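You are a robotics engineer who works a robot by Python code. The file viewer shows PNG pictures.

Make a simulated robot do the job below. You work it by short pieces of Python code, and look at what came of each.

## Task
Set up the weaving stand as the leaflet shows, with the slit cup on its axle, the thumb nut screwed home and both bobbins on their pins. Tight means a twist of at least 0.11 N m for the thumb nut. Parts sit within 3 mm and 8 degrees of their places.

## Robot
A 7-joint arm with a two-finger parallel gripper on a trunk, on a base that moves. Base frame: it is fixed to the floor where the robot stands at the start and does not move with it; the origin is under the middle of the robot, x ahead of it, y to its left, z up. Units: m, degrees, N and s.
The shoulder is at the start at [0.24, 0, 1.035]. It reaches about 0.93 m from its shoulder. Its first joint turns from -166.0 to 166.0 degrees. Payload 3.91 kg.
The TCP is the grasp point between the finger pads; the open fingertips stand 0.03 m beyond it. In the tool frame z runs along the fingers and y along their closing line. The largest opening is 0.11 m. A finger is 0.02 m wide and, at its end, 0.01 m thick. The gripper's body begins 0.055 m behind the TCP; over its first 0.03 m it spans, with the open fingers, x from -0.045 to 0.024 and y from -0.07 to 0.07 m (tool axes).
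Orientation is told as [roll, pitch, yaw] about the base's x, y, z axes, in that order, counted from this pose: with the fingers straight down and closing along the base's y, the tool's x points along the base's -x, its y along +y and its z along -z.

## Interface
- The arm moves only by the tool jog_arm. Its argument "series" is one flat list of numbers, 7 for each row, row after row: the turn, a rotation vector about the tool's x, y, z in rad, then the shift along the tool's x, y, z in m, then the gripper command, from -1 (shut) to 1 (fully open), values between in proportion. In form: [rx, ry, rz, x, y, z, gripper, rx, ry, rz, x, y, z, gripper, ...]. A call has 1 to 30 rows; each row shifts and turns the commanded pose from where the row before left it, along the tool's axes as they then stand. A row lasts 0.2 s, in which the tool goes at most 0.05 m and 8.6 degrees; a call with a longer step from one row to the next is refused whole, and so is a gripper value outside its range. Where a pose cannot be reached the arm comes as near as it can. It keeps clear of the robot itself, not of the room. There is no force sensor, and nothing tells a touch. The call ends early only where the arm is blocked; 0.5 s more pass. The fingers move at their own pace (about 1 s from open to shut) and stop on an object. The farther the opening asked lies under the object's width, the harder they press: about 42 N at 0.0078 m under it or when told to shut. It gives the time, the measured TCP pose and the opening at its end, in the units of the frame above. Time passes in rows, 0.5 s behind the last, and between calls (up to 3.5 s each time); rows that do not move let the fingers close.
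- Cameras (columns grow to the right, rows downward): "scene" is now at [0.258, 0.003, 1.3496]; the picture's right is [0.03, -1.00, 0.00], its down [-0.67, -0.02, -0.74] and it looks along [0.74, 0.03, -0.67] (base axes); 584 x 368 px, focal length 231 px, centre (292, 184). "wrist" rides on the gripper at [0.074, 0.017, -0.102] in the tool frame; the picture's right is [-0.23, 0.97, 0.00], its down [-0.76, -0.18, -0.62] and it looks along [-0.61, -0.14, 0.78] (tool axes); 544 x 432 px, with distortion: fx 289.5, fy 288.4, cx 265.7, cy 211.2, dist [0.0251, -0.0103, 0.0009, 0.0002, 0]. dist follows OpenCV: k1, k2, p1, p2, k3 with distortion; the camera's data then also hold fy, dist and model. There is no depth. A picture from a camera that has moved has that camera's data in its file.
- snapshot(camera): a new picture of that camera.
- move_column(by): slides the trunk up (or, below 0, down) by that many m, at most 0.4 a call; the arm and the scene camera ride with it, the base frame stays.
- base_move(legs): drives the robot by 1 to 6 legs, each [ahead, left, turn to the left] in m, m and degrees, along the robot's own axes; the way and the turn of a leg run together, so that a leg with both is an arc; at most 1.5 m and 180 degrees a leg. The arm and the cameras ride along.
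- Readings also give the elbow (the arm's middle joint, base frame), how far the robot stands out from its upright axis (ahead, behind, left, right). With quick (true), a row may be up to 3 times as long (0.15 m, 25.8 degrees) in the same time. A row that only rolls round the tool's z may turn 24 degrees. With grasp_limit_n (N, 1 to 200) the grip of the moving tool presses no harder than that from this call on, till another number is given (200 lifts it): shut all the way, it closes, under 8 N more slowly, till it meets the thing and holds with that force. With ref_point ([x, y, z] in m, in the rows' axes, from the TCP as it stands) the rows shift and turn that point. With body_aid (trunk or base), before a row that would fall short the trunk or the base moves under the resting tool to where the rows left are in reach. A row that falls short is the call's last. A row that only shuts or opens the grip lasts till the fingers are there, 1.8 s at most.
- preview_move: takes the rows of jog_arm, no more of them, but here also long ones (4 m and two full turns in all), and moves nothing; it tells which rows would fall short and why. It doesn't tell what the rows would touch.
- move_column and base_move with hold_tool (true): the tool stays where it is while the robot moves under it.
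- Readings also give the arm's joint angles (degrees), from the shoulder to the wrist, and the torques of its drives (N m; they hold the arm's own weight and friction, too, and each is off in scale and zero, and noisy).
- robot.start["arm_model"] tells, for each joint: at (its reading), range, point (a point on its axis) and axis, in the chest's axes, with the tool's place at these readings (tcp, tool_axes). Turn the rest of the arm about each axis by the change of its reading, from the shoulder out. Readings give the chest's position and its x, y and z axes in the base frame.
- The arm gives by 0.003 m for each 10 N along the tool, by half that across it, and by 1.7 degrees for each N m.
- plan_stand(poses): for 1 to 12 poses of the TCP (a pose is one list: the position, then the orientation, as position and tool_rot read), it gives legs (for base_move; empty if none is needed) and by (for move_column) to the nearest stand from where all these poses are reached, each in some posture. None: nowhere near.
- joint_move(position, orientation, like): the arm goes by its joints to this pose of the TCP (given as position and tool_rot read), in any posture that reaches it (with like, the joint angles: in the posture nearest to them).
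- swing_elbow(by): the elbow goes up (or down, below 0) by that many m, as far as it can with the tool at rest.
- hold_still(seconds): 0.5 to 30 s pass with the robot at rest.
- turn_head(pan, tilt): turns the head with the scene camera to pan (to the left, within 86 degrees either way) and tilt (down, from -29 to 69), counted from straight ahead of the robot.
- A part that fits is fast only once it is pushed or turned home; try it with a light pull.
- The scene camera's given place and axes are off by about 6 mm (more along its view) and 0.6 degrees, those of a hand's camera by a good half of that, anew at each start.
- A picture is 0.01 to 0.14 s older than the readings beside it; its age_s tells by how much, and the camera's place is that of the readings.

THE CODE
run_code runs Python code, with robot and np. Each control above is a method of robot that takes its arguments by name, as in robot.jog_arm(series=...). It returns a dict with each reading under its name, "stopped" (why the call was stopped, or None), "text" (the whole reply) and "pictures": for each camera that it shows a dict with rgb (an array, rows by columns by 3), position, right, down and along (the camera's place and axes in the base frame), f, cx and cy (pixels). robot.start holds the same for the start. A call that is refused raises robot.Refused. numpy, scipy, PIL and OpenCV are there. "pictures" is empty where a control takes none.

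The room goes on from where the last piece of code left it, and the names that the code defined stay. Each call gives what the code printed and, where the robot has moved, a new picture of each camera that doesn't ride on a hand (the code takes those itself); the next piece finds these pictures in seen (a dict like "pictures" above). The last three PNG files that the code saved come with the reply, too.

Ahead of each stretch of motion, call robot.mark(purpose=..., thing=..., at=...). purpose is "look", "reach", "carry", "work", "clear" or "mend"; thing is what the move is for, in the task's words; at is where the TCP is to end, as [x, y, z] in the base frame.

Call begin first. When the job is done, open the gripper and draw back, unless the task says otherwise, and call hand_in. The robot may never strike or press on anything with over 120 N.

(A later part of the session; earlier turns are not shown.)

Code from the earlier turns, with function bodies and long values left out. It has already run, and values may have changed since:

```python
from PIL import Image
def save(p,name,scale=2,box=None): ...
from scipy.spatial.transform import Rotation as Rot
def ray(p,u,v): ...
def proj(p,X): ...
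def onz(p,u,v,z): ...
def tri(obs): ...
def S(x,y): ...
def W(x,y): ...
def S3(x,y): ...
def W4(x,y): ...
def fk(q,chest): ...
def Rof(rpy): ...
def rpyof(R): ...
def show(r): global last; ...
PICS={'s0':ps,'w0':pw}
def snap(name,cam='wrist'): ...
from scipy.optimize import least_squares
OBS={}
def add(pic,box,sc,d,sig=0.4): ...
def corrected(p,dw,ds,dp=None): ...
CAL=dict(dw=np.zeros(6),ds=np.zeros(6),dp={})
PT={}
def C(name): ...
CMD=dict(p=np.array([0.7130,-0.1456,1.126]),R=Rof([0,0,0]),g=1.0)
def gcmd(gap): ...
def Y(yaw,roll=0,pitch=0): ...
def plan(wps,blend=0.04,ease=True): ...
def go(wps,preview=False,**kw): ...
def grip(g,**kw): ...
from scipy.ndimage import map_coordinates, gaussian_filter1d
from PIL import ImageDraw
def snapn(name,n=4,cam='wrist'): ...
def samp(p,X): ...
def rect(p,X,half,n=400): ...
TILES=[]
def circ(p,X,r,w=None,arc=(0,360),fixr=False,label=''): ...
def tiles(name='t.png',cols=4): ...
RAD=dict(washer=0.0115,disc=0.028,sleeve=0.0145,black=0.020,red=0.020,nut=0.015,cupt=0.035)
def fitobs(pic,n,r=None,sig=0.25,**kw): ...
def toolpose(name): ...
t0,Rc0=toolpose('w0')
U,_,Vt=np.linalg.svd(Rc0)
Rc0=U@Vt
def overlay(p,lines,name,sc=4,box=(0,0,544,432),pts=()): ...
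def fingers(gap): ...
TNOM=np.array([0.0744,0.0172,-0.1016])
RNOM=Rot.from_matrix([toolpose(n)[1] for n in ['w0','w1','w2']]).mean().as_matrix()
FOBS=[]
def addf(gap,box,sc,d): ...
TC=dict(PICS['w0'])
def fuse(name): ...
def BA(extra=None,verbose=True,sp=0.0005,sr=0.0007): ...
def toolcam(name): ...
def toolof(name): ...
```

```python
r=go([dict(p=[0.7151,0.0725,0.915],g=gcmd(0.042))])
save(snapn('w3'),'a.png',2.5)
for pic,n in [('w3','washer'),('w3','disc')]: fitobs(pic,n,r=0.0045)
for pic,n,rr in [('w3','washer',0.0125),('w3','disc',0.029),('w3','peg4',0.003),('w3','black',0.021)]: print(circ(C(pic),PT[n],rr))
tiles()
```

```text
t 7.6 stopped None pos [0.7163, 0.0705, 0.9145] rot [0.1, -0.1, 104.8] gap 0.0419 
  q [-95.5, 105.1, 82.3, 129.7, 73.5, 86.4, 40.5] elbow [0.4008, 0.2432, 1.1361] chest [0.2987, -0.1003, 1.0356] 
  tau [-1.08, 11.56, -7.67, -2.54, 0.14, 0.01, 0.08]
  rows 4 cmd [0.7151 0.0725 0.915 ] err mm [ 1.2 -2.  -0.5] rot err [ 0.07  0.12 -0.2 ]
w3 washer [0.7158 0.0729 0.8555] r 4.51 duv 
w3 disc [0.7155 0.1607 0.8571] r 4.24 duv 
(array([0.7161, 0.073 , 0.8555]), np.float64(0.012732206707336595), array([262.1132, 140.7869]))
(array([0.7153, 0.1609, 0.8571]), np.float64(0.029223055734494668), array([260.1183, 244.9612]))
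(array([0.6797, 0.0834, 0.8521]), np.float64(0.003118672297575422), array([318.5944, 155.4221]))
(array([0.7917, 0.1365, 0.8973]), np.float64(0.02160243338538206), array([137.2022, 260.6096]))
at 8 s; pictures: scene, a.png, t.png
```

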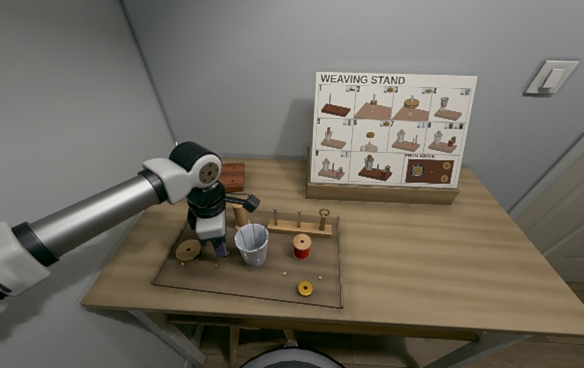

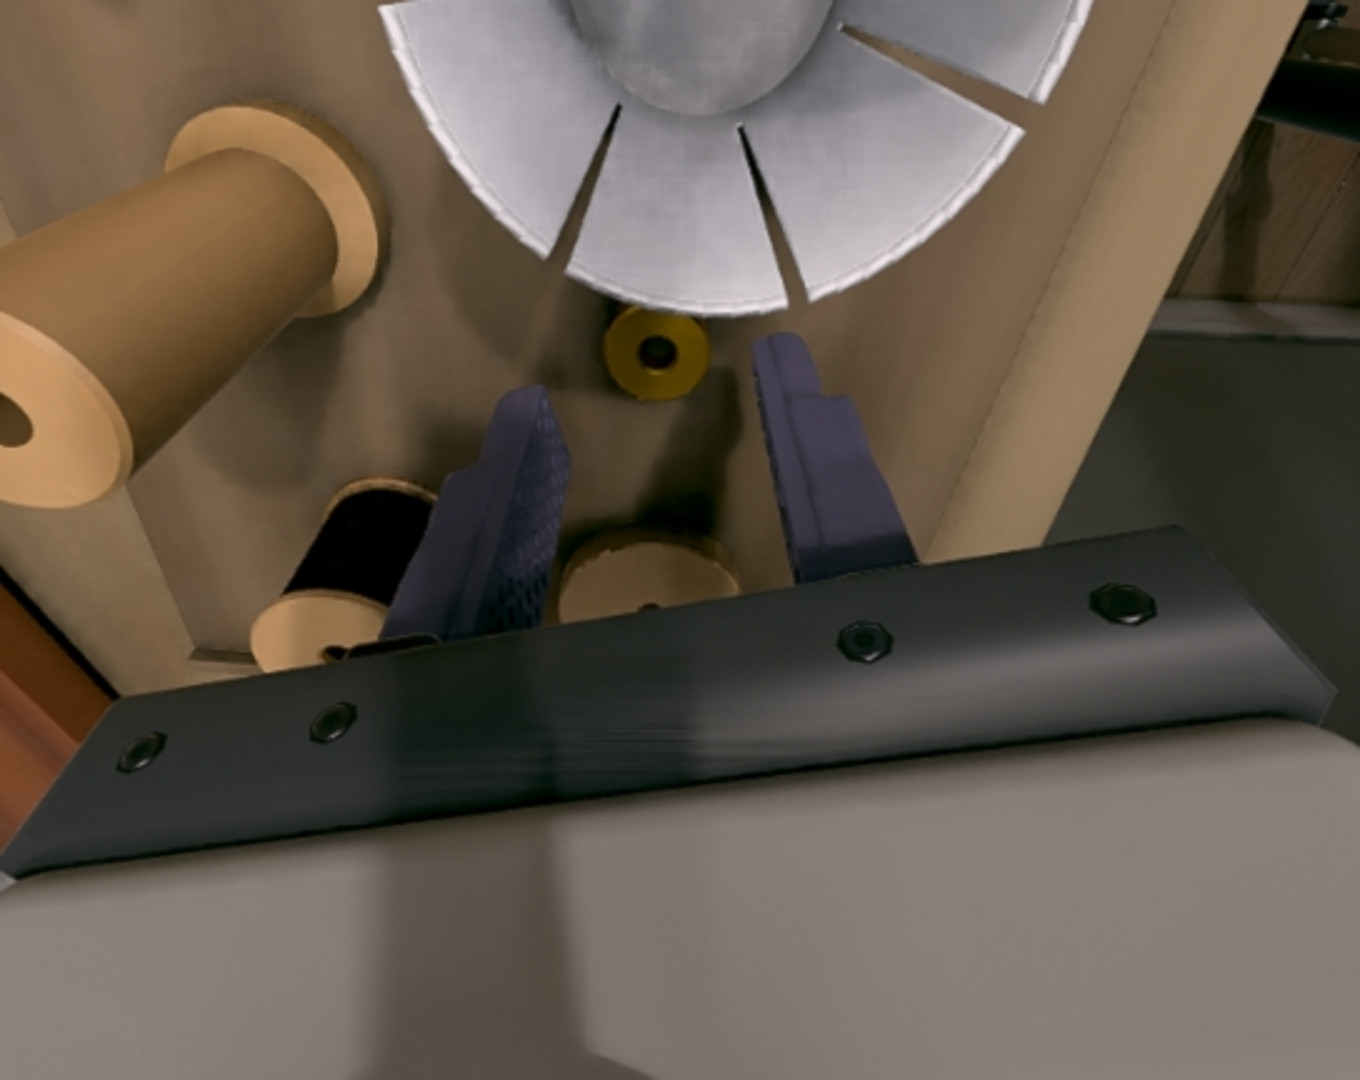

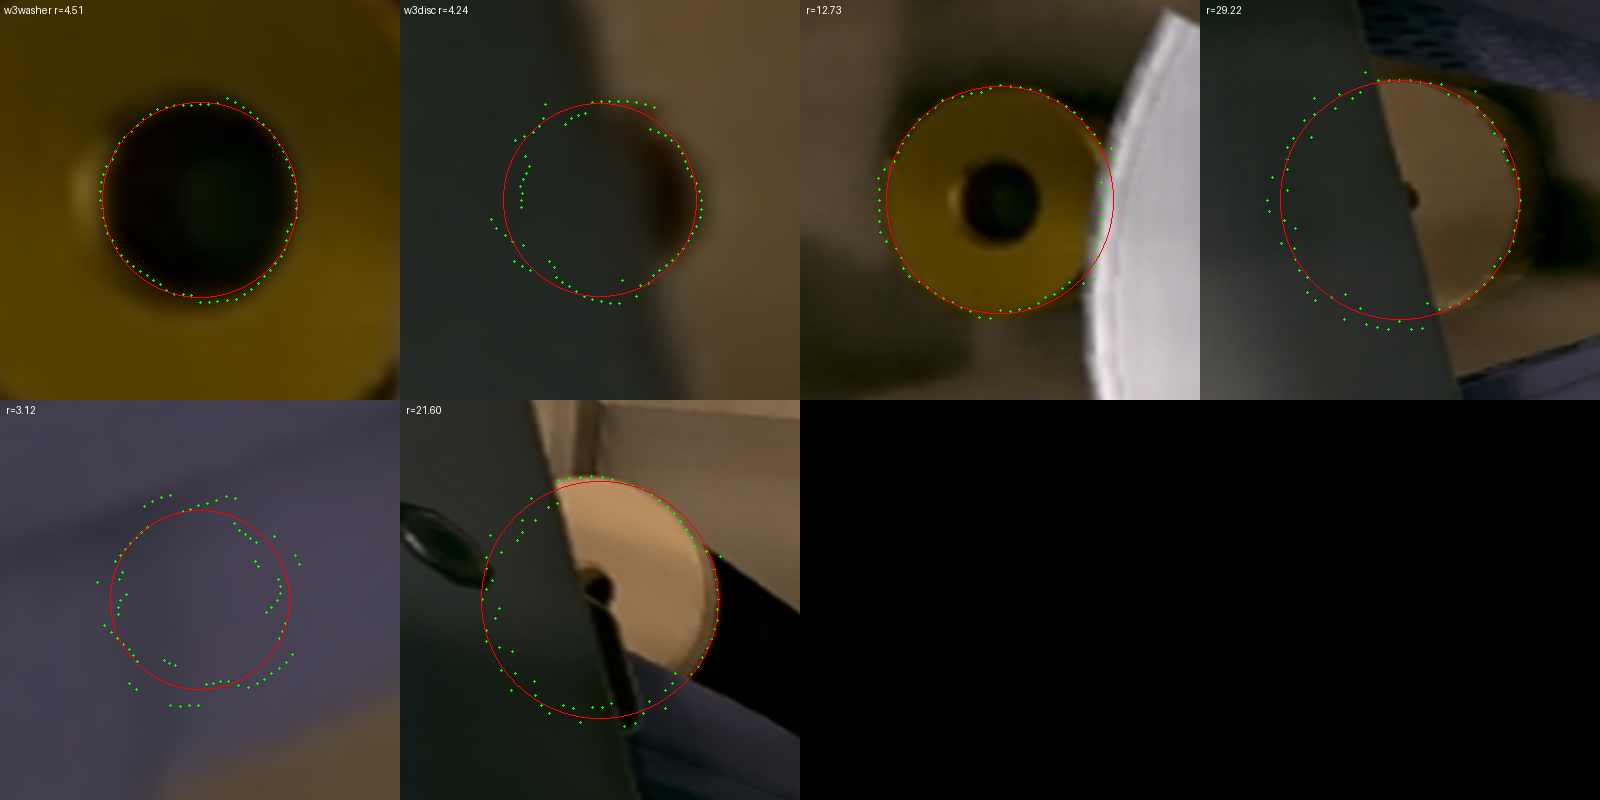

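```python
del OBS[('w3','disc')]
X,r_,uv=circ(C('w3'),PT['disc'],0.029,arc=(200,355),fixr=True,w=0.002);OBS[('w3','disc')]=(*uv,0.5)
X,r_,uv=circ(C('w3'),PT['sleeve'],0.0147,arc=(60,260),w=0.002);print(X,r_);OBS[('w3','sleeve')]=(*uv,0.6)
add('w3',(0,0),2.5,dict(slitA=(620,105),slitB=(740,124),slitC=(840,27),rimA=(557,266),rimB=(799,306),rimC=(1034,118),trayBL=(188,658)),0.6)
add('w2',(0,0),2.5,dict(slitA=(637,45),slitB=(714,59),rimA=(609,116),rimB=(738,137),rimC=(848,30),trayBL=(310,481)),0.6)
add('w1',(230,0),5,dict(slitA=(922,184),slitB=(943,55),rimA=(1111,258),rimB=(1170,57),trayBL=(1540,630)),0.6)
BA(verbose=['washer','disc','sleeve','slitA','slitB','rimA','rimB','rimC','trayBL','trayFR','peg4'])
print(toolof('w3'),toolof('w2'))
def ring(X,r,z=None,n=60):
    a=np.linspace(0,2*np.pi,n);return np.stack([X[0]+r*np.cos(a),X[1]+r*np.sin(a),np.full(n,X[2] if z is None else z)],1)
L=[ring(PT['disc'],0.029),ring(PT['disc'],0.029,0.846),ring(PT['washer'],0.0128),ring(PT['washer'],0.0128,0.846),ring(PT['black'],0.021,0.846),ring(PT['sleeve'],0.021,0.846)]
overlay(C('w2'),L,'a.png',7,(130,10,330,210))
tiles()
```

```text
[0.7977 0.045  0.9391] 0.015024625133248388
dw [ 0.0019  0.0037 -0.0014  0.0015  0.0011 -0.0054] +- [0.0004 0.0007 0.0011 0.0021 0.002  0.0018]
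ds [ 0.0031  0.0002 -0.002  -0.0041  0.0018 -0.0065] fg [0.0097 0.0303 0.0002] cost 15.5
sleeve [0.7974 0.0446 0.9391] [0.7 0.7 1.5]
peg4 [0.6798 0.0835 0.8519] [0.6 0.7 2. ]
washer [0.7156 0.0725 0.8555] [0.5 0.6 1.7]
disc [0.7154 0.1601 0.857 ] [0.6 1.  1.8]
trayFR [ 0.6025 -0.1996  0.8428] [1.4 1.4 3.6]
slitA [0.7243 0.0203 0.8593] [0.6 0.6 2.7]
slitB [0.7009 0.0229 0.8581] [0.5 0.6 2.7]
rimA [0.7291 0.0285 0.9262] [0.6 0.8 2.2]
rimB [0.6983 0.0312 0.93  ] [0.5 0.7 1.8]
rimC [0.6761 0.0097 0.9297] [0.9 0.5 2.2]
trayBL [0.869  0.1882 0.8557] [1.9 2.5 2.9]
bad {}
(array([0.7157, 0.0712, 0.9144]), array([[ 0.2559, -0.9667, -0.0017],
       [-0.9667, -0.2559,  0.0025],
       [-0.0029,  0.001 , -1.    ]])) (array([0.7163, 0.0716, 1.0187]), array([[ 0.2556, -0.9668, -0.0041],
       [-0.9668, -0.2557,  0.0026],
       [-0.0035,  0.0033, -1.    ]]))
at 8 s; pictures: a.png, t.png
```

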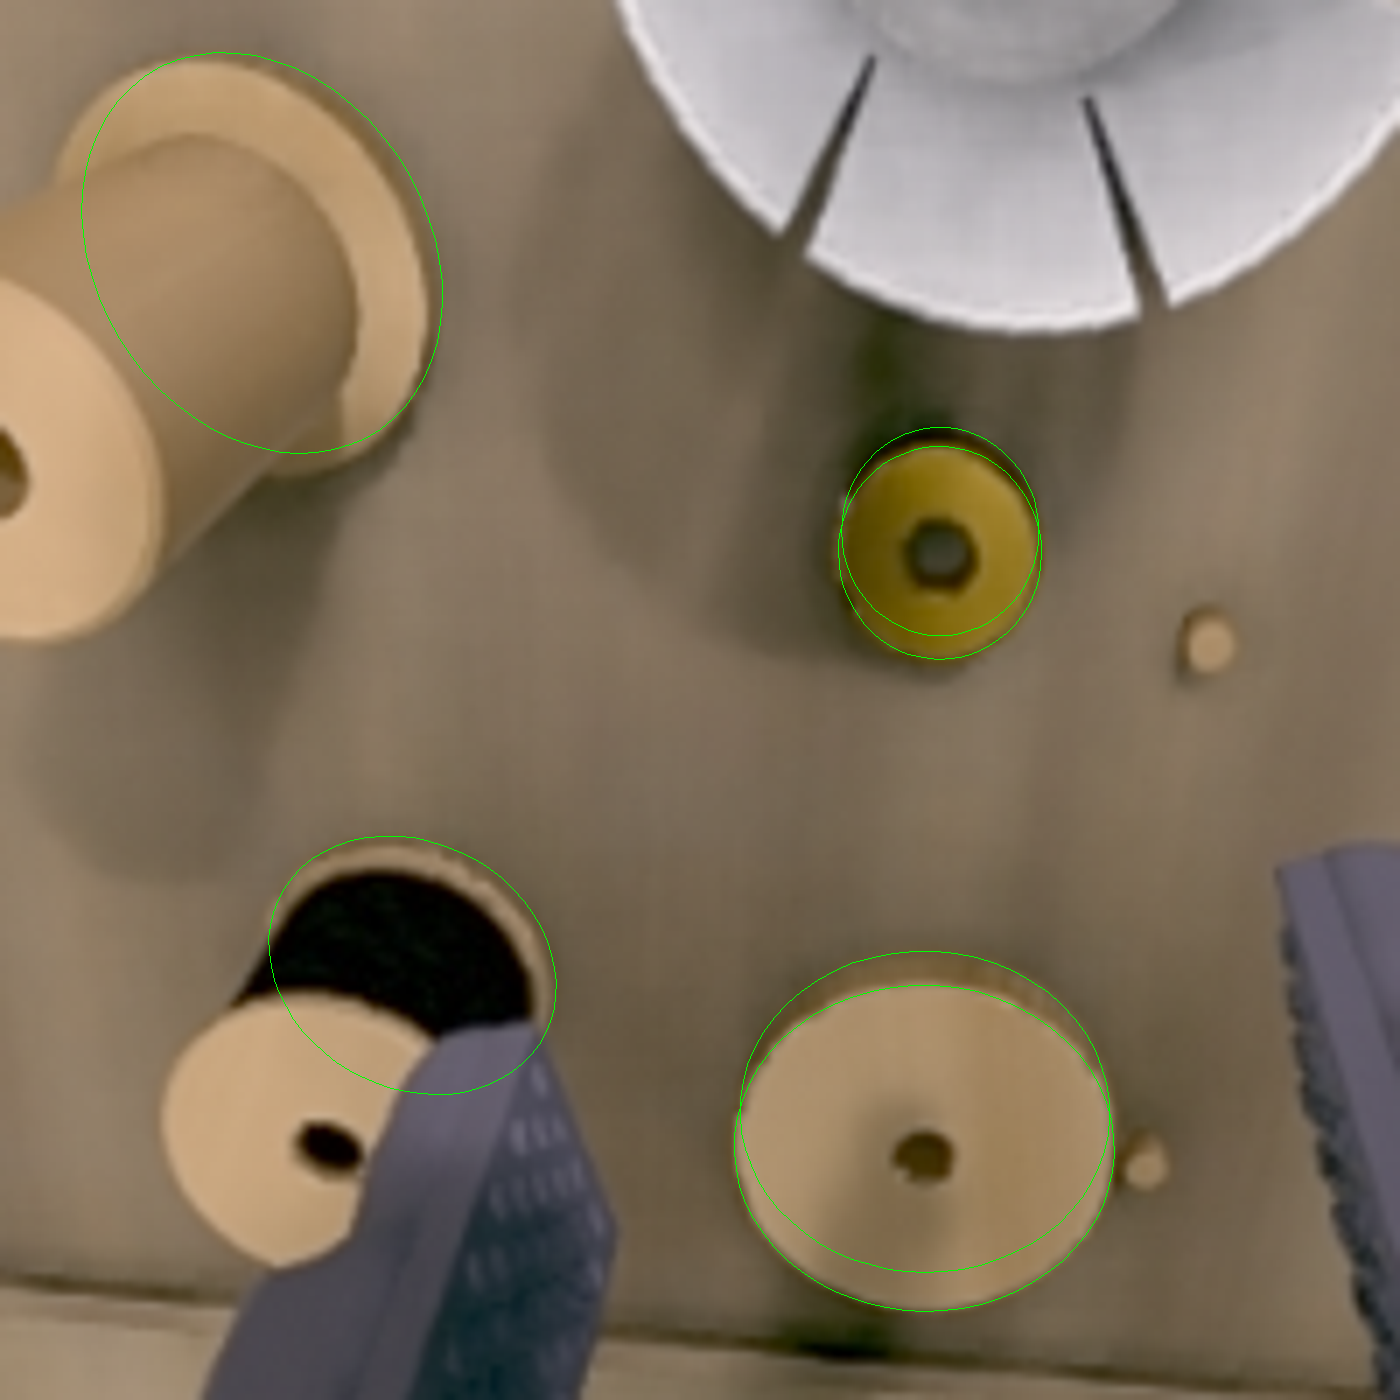

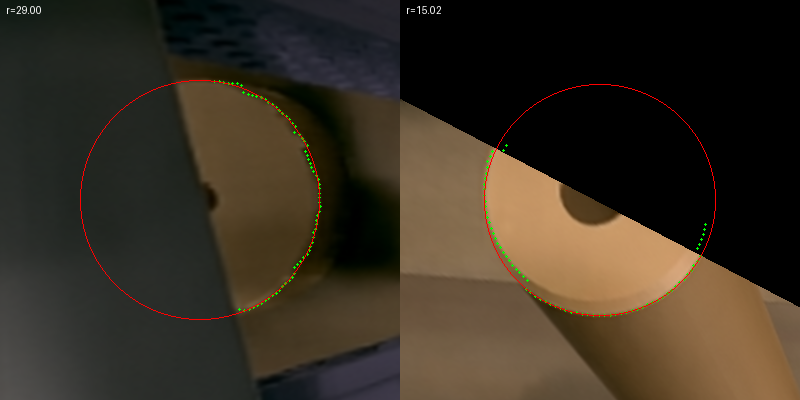

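```python
r=go([dict(p=[0.7150,0.0736,0.8792],v=0.025)])
r=grip(-1,grasp_limit_n=20)
save(snapn('w4'),'a.png',2.5)
print(toolof('w4'))
```

```text
t 8.6 stopped None pos [0.7167, 0.0724, 0.8794] rot [0.1, -0.2, 104.8] gap 0.0418 
  q [-95.0, 102.9, 87.3, 130.8, 78.4, 83.8, 39.7] elbow [0.4053, 0.2502, 1.1168] chest [0.2986, -0.1003, 1.0356] 
  tau [-0.8, 11.54, -7.32, -2.38, 0.26, -0.14, 0.13]
  rows 3 cmd [0.715  0.0736 0.8792] err mm [ 1.7 -1.2  0.2] rot err [ 0.17  0.15 -0.2 ]
t 10.5 stopped None pos [0.7163, 0.0724, 0.8793] rot [0.0, 0.0, 104.6] gap 0.0243 
  q [-95.1, 102.8, 87.2, 130.9, 78.5, 83.7, 39.8] elbow [0.403, 0.2506, 1.1155] chest [0.2985, -0.1003, 1.0356] 
  tau [-1.45, 11.14, -6.94, -1.51, 0.23, -0.13, 0.09]
  err mm [ 1.3 -1.2  0.1]
(array([0.715 , 0.0733, 0.8777]), array([[ 0.2563, -0.9666,  0.0006],
       [-0.9666, -0.2563, -0.0009],
       [ 0.001 , -0.0003, -1.    ]]))
at 11 s; pictures: scene, a.png
```

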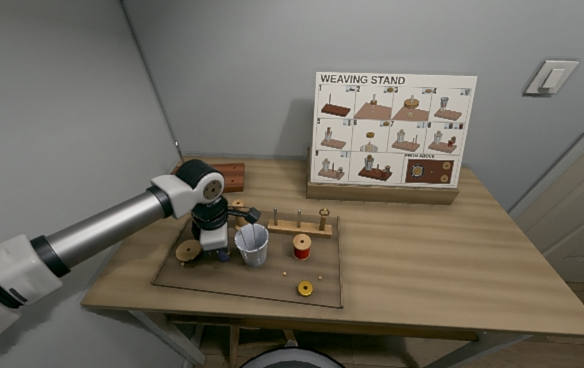

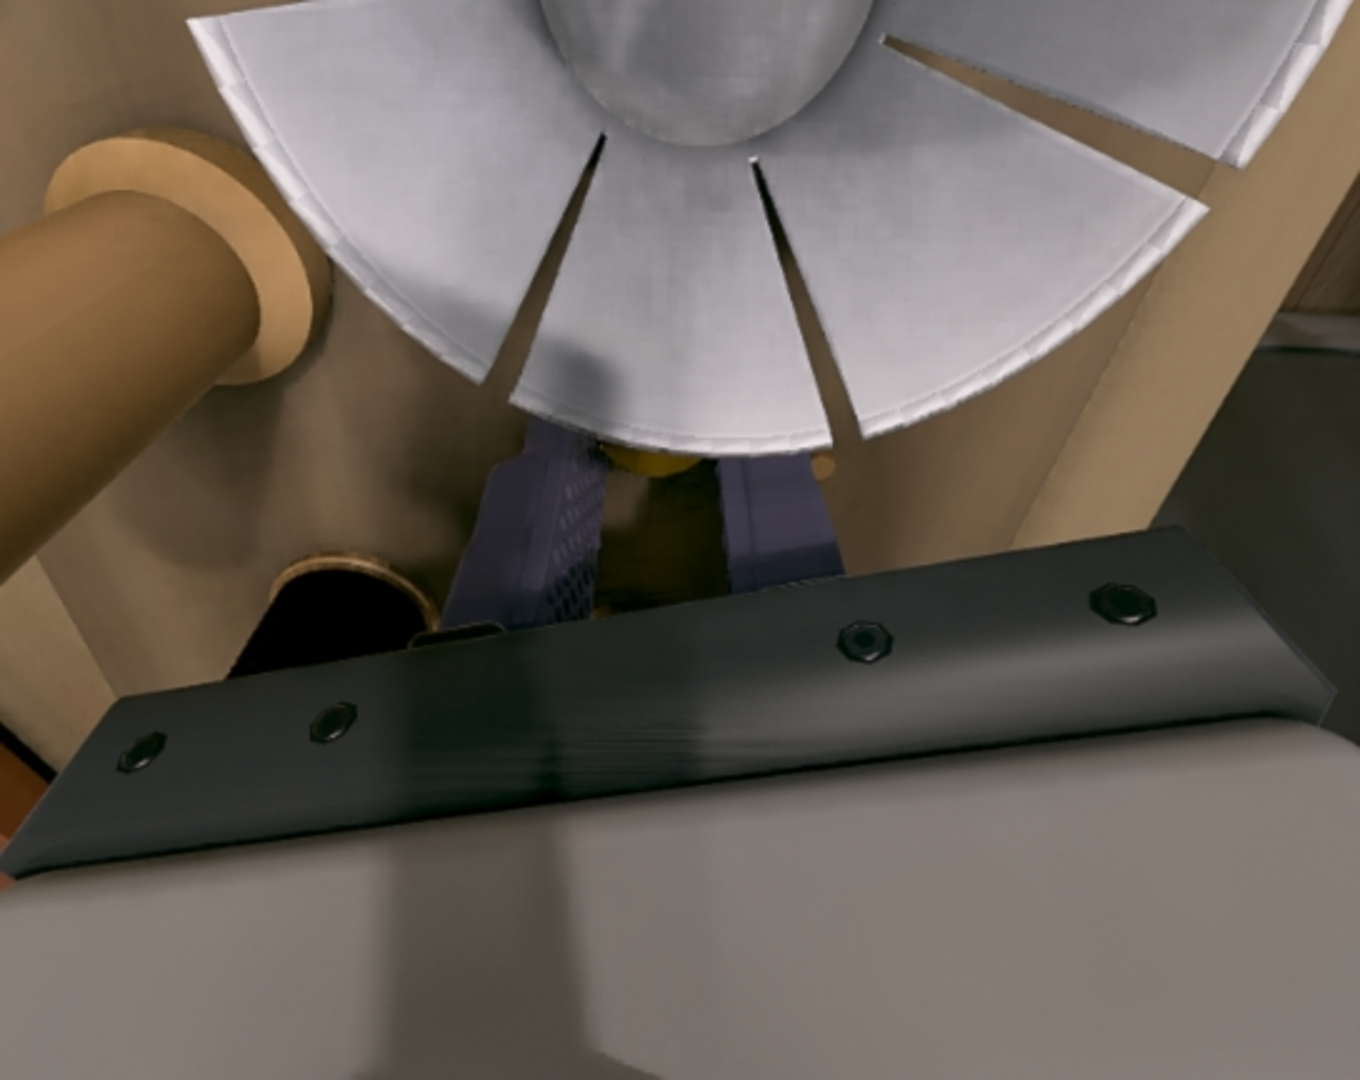

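```python
def onaxis(p,u,v,xy):
    o,d=ray(p,u,v);t=((np.array(xy)-o[:2])@d[:2])/(d[:2]@d[:2]);return o+t*d
print('axle top',onaxis(C('s1'),155+152.5/7-.5,130+92.5/7-.5,PT['axleb'][:2]))
robot.mark(purpose='carry',thing='brass washer',at=[0.974,0.254,0.97])
r=robot.move_column(by=0.125);show(r);CMD['p']=CMD['p']+[0,0,0.125]
wp=[dict(p=[0.93,0.215,1.055],R=Y(105))]
go(wp+[dict(p=[0.974,0.254,1.12]),dict(p=[0.974,0.254,0.92])],preview=True)
r=go(wp)
save(snapn('w5'),'a.png',2.5)
```

```text
axle top [0.9758 0.2522 0.991 ]
t 12.5 stopped None pos [0.716, 0.0728, 1.0027] rot [0.0, 0.0, 104.6] gap 0.0243 
  q [-95.2, 102.8, 87.2, 130.9, 78.6, 83.8, 39.9] elbow [0.404, 0.252, 1.242] chest [0.2997, -0.0993, 1.1599] 
  tau [-1.32, 12.39, -8.09, -2.2, 0.03, 0.08, 0.11]
13 rows every row is in reach
t 14.5 stopped None pos [0.9315, 0.2143, 1.0551] rot [0.0, 0.0, 104.6] gap 0.0243 
  q [-66.8, 102.3, 91.3, 71.4, 77.9, 92.8, 70.6] elbow [0.5716, 0.2082, 1.2361] chest [0.2995, -0.0994, 1.16] 
  tau [-1.51, 19.75, -8.34, -1.72, 0.21, -0.08, 0.05]
  rows 8 cmd [0.93  0.215 1.055] err mm [ 1.5 -0.7  0.1] rot err [ 0.   0.  -0.4]
at 15 s; pictures: scene, a.png
```

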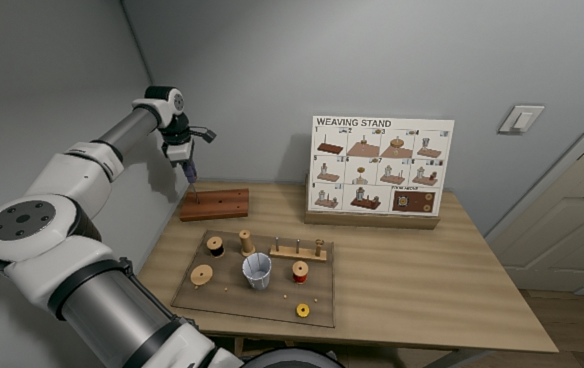

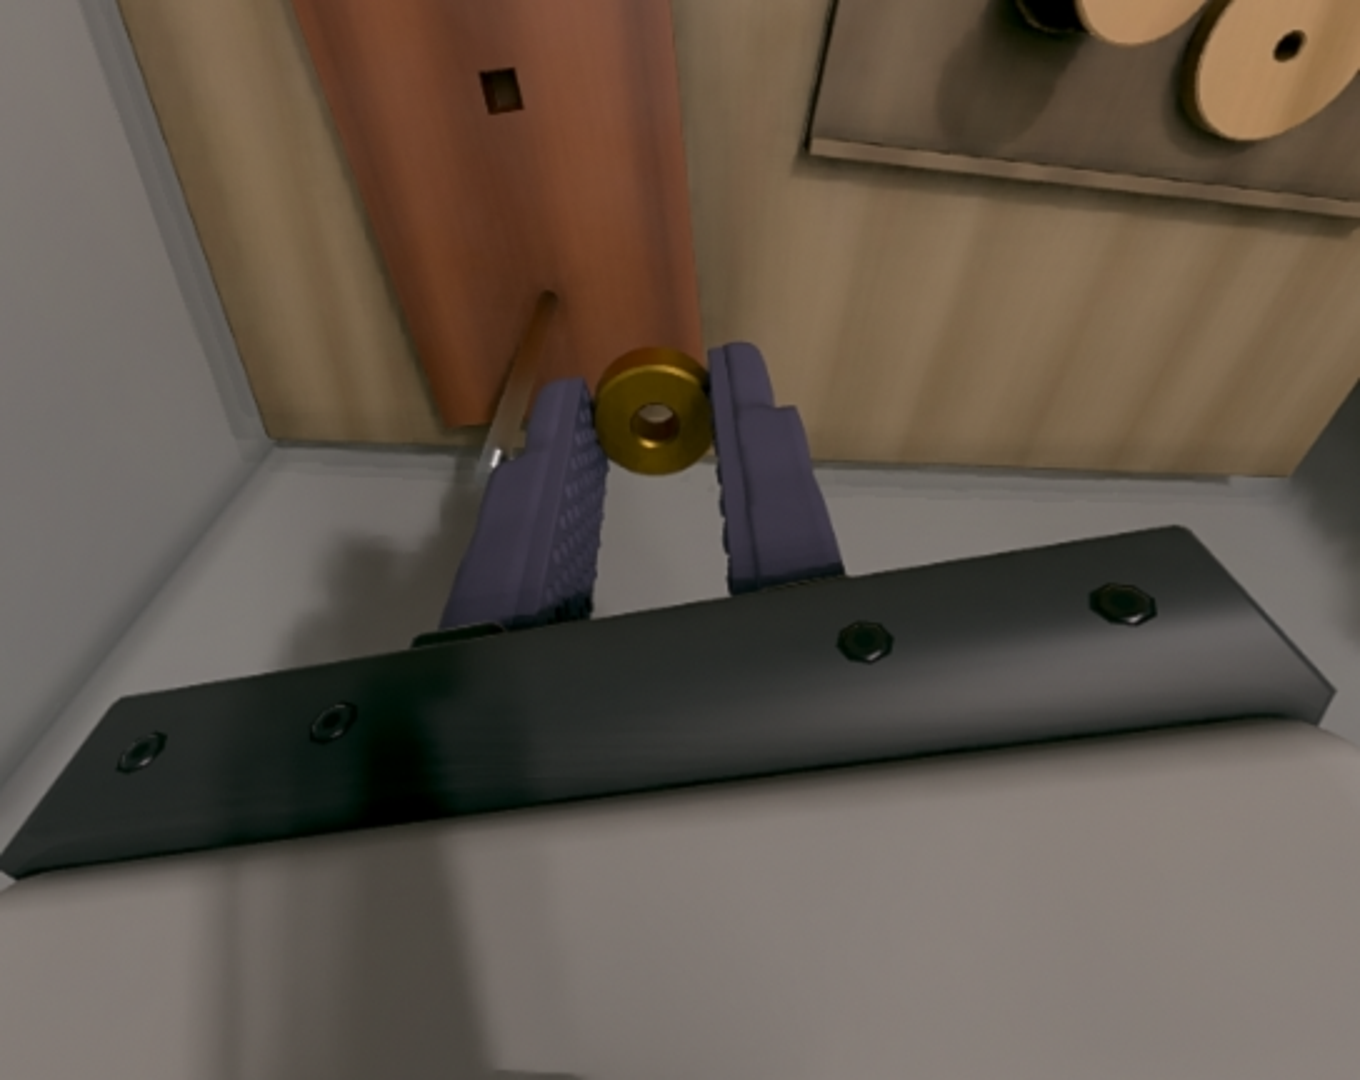

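```python
overlay(C('w5'),[],'a.png',7,(160,15,320,205))
snapn('s5',4,'scene');overlay(C('s5'),[],'b.png',10,(165,150,275,235))
def circ_tool(name,X,r,**kw):
    # fit in the tool frame (plane of constant tool z)
    return circ(toolcam(name),X,r,**kw)
print(circ_tool('w5',[0,0,0.0228],0.0045));print(circ_tool('w5',[0,0,0.0228],0.0125));tiles()
```

```text
(array([ 0.    , -0.0001,  0.0228]), np.float64(0.004329875913163772), array([261.8526, 169.1387]))
(array([ 0.0002, -0.0004,  0.0228]), np.float64(0.012749914922280114), array([261.1696, 168.8863]))
at 15 s; pictures: a.png, b.png, t.png
```

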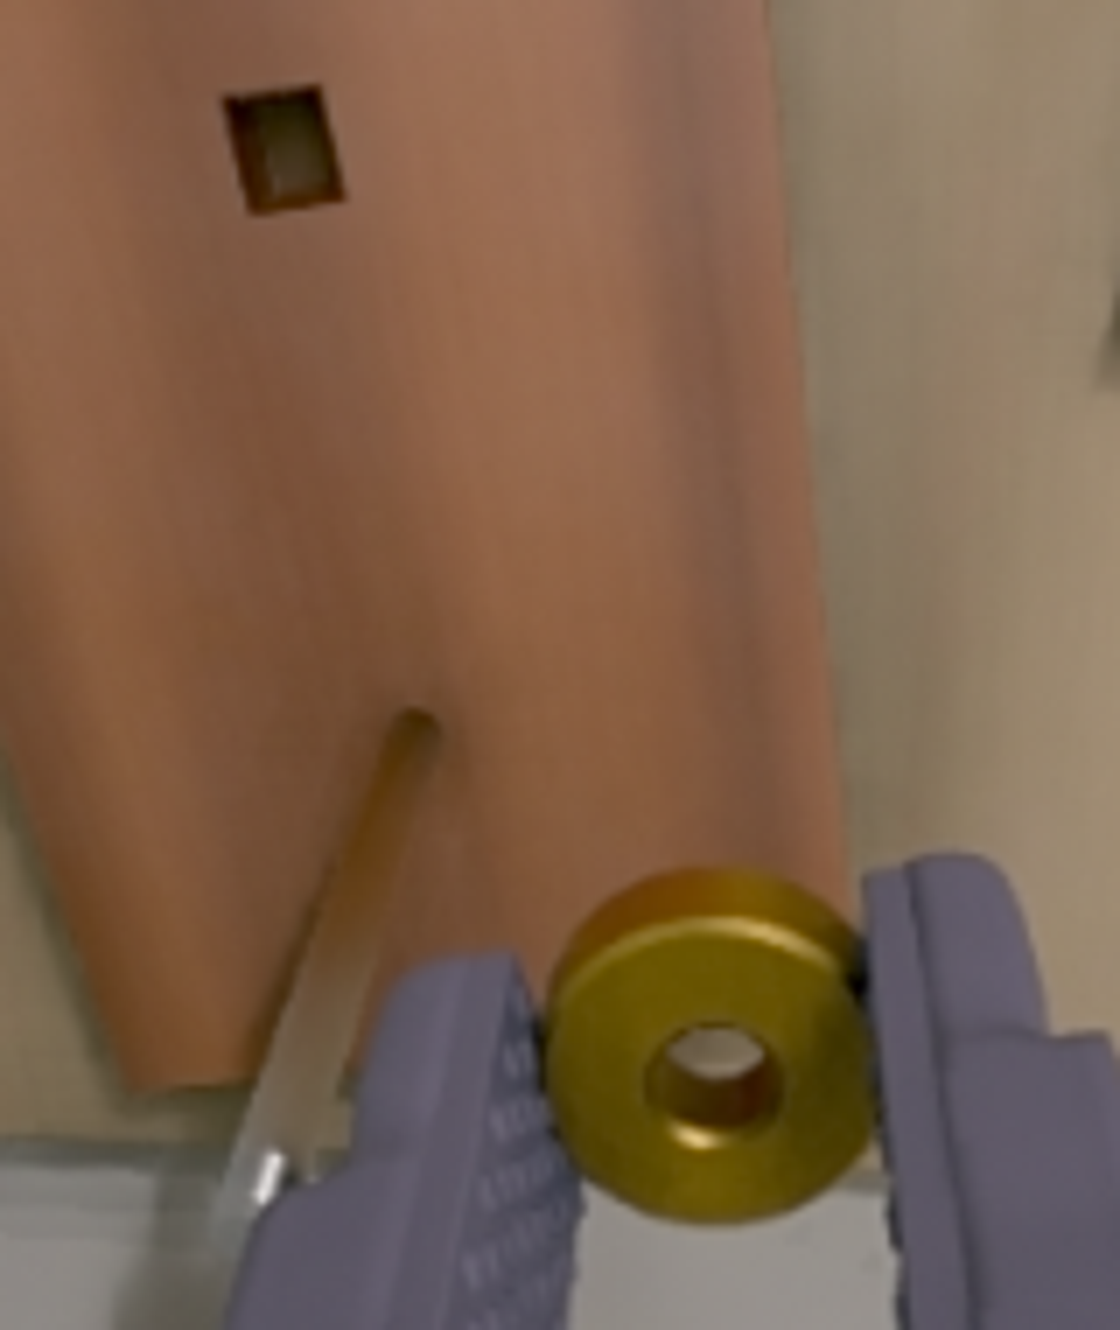

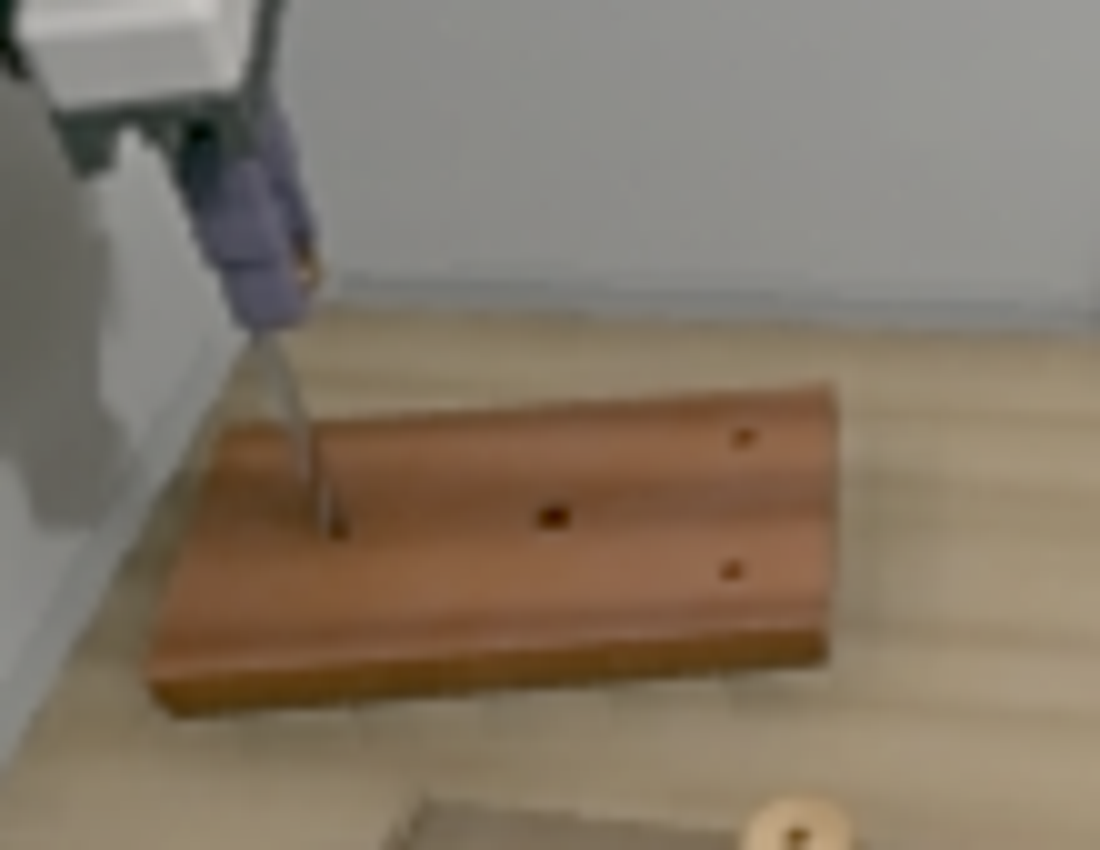

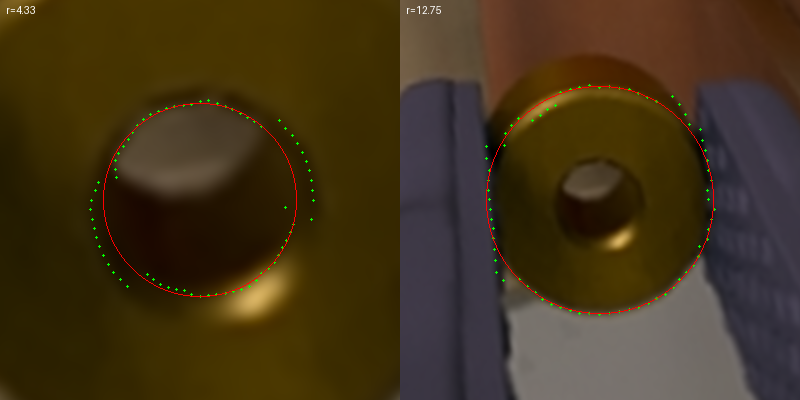

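```python
add('w5',(160,15),7,dict(axleb=(412,735),sq=(285,151)),0.4)
add('s5',(165,150),10,dict(axleb=(335,526),sq=(553,517),h1=(743,437),h2=(732,570),black=(797,836)),0.4)
fitobs('w5','disc',r=0.0045)
add('w4',(0,0),2.5,dict(slitA=(604,135),slitB=(753,157),slitC=(882,37),rimA=(497,393),rimB=(847,443),rimC=(1225,189),peg4=(824,465)),0.7)
for n,rr in [('nut',0.004),('red',0.004),('washer',0),('disc',0.004),('sleeve',0.004)]:
    if rr: fitobs('s5',n,r=rr,sig=0.4)
BA(verbose=['axleb','sq','h1','h2','disc','washer'])
A=PT['axleb']
overlay(C('w5'),[ring(A,0.0035),ring(A,0.0035,0.93),ring(A,0.0035,0.991),[A,[A[0],A[1],0.991]]],'a.png',8,(170,100,270,205))
print(toolof('w5'));tiles()
```

```text
w5 disc [0.7158 0.1593 0.857 ] r 4.35 duv 
s5 nut [ 0.6328 -0.1222  0.86  ] r 4.03 duv 
s5 red [ 0.7231 -0.1134  0.896 ] r 3.59 duv 
s5 disc [0.7151 0.1606 0.857 ] r 3.75 duv 
s5 sleeve [0.797  0.0444 0.9391] r 3.07 duv 
dw [ 0.002   0.0035 -0.0015  0.0005  0.0006 -0.0046] +- [0.0003 0.0007 0.0011 0.0019 0.0018 0.0015]
ds [ 0.0027 -0.0003 -0.0018 -0.0045  0.0027 -0.0071] fg [0.0097 0.0303 0.0003] cost 120.6
washer [0.716  0.0725 0.8555] [0.4 0.5 1.6]
disc [0.7158 0.1601 0.857 ] [0.4 0.5 1.4]
axleb [0.9775 0.2551 0.864 ] [0.9 1.1 1.9]
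sq [0.9886 0.1803 0.8621] [0.8 0.8 1.8]
h1 [1.0336 0.1188 0.8609] [6.8 2.3 5.7]
h2 [0.9649 0.1089 0.862 ] [5.8 2.1 5.4]
bad {('s5', 'black'): array([-30.1,   9. ])}
(array([0.9311, 0.2143, 1.0555]), array([[ 0.2539, -0.9672,  0.0003],
       [-0.9672, -0.2539, -0.0006],
       [ 0.0006, -0.0002, -1.    ]]))
at 15 s; pictures: a.png, t.png
```

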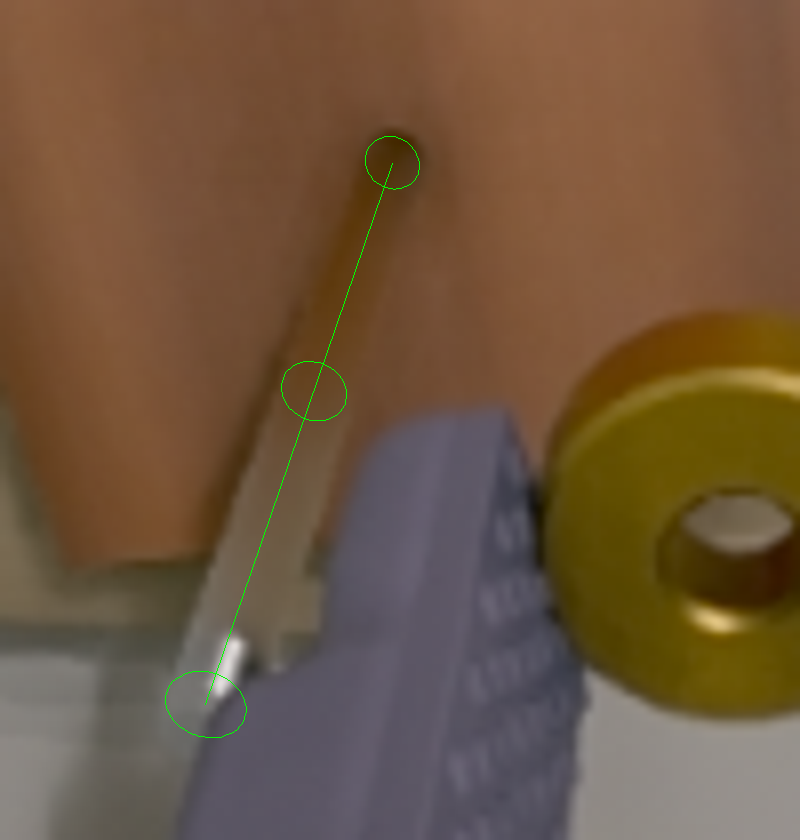

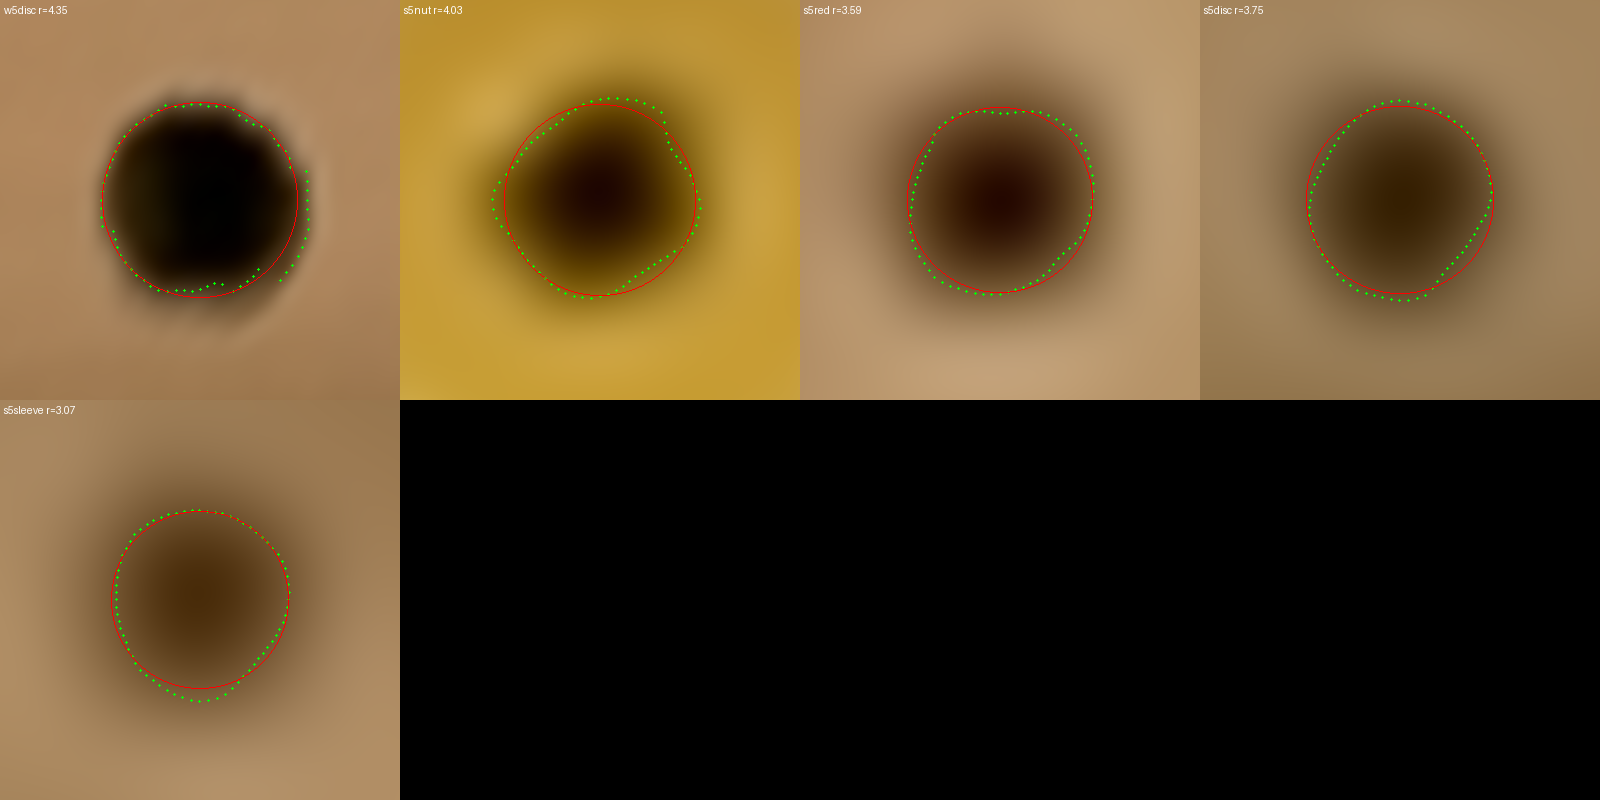

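```python
del OBS[('s5','black')]
r=go([dict(p=[0.9764,0.2555,1.06])])
snapn('w6',6)
print(toolof('w6'))
overlay(C('w6'),[],'a.png',10,(215,50,315,200))
overlay(C('w6'),[ring(A,0.004),ring(A,0.004,0.93),ring(A,0.004,0.98),ring(A,0.002,0.992),[A,[A[0],A[1],0.991]]],'b.png',10,(215,50,315,200))
```

```text
t 15.5 stopped None pos [0.9773, 0.2543, 1.0591] rot [0.1, 0.1, 104.6] gap 0.0243 
  q [-56.0, 101.1, 93.2, 48.5, 79.5, 95.0, 82.6] elbow [0.6296, 0.1743, 1.2259] chest [0.2997, -0.0994, 1.16] 
  tau [-1.53, 22.96, -6.4, -1.63, 0.19, -0.02, 0.03]
  rows 3 cmd [0.9764 0.2555 1.06  ] err mm [ 0.9 -1.2 -0.9] rot err [-0.12  0.07 -0.4 ]
(array([0.9761, 0.2531, 1.0581]), array([[ 0.2547, -0.967 ,  0.    ],
       [-0.967 , -0.2547, -0.0026],
       [ 0.0025,  0.0006, -1.    ]]))
at 15 s; pictures: scene, a.png, b.png
```

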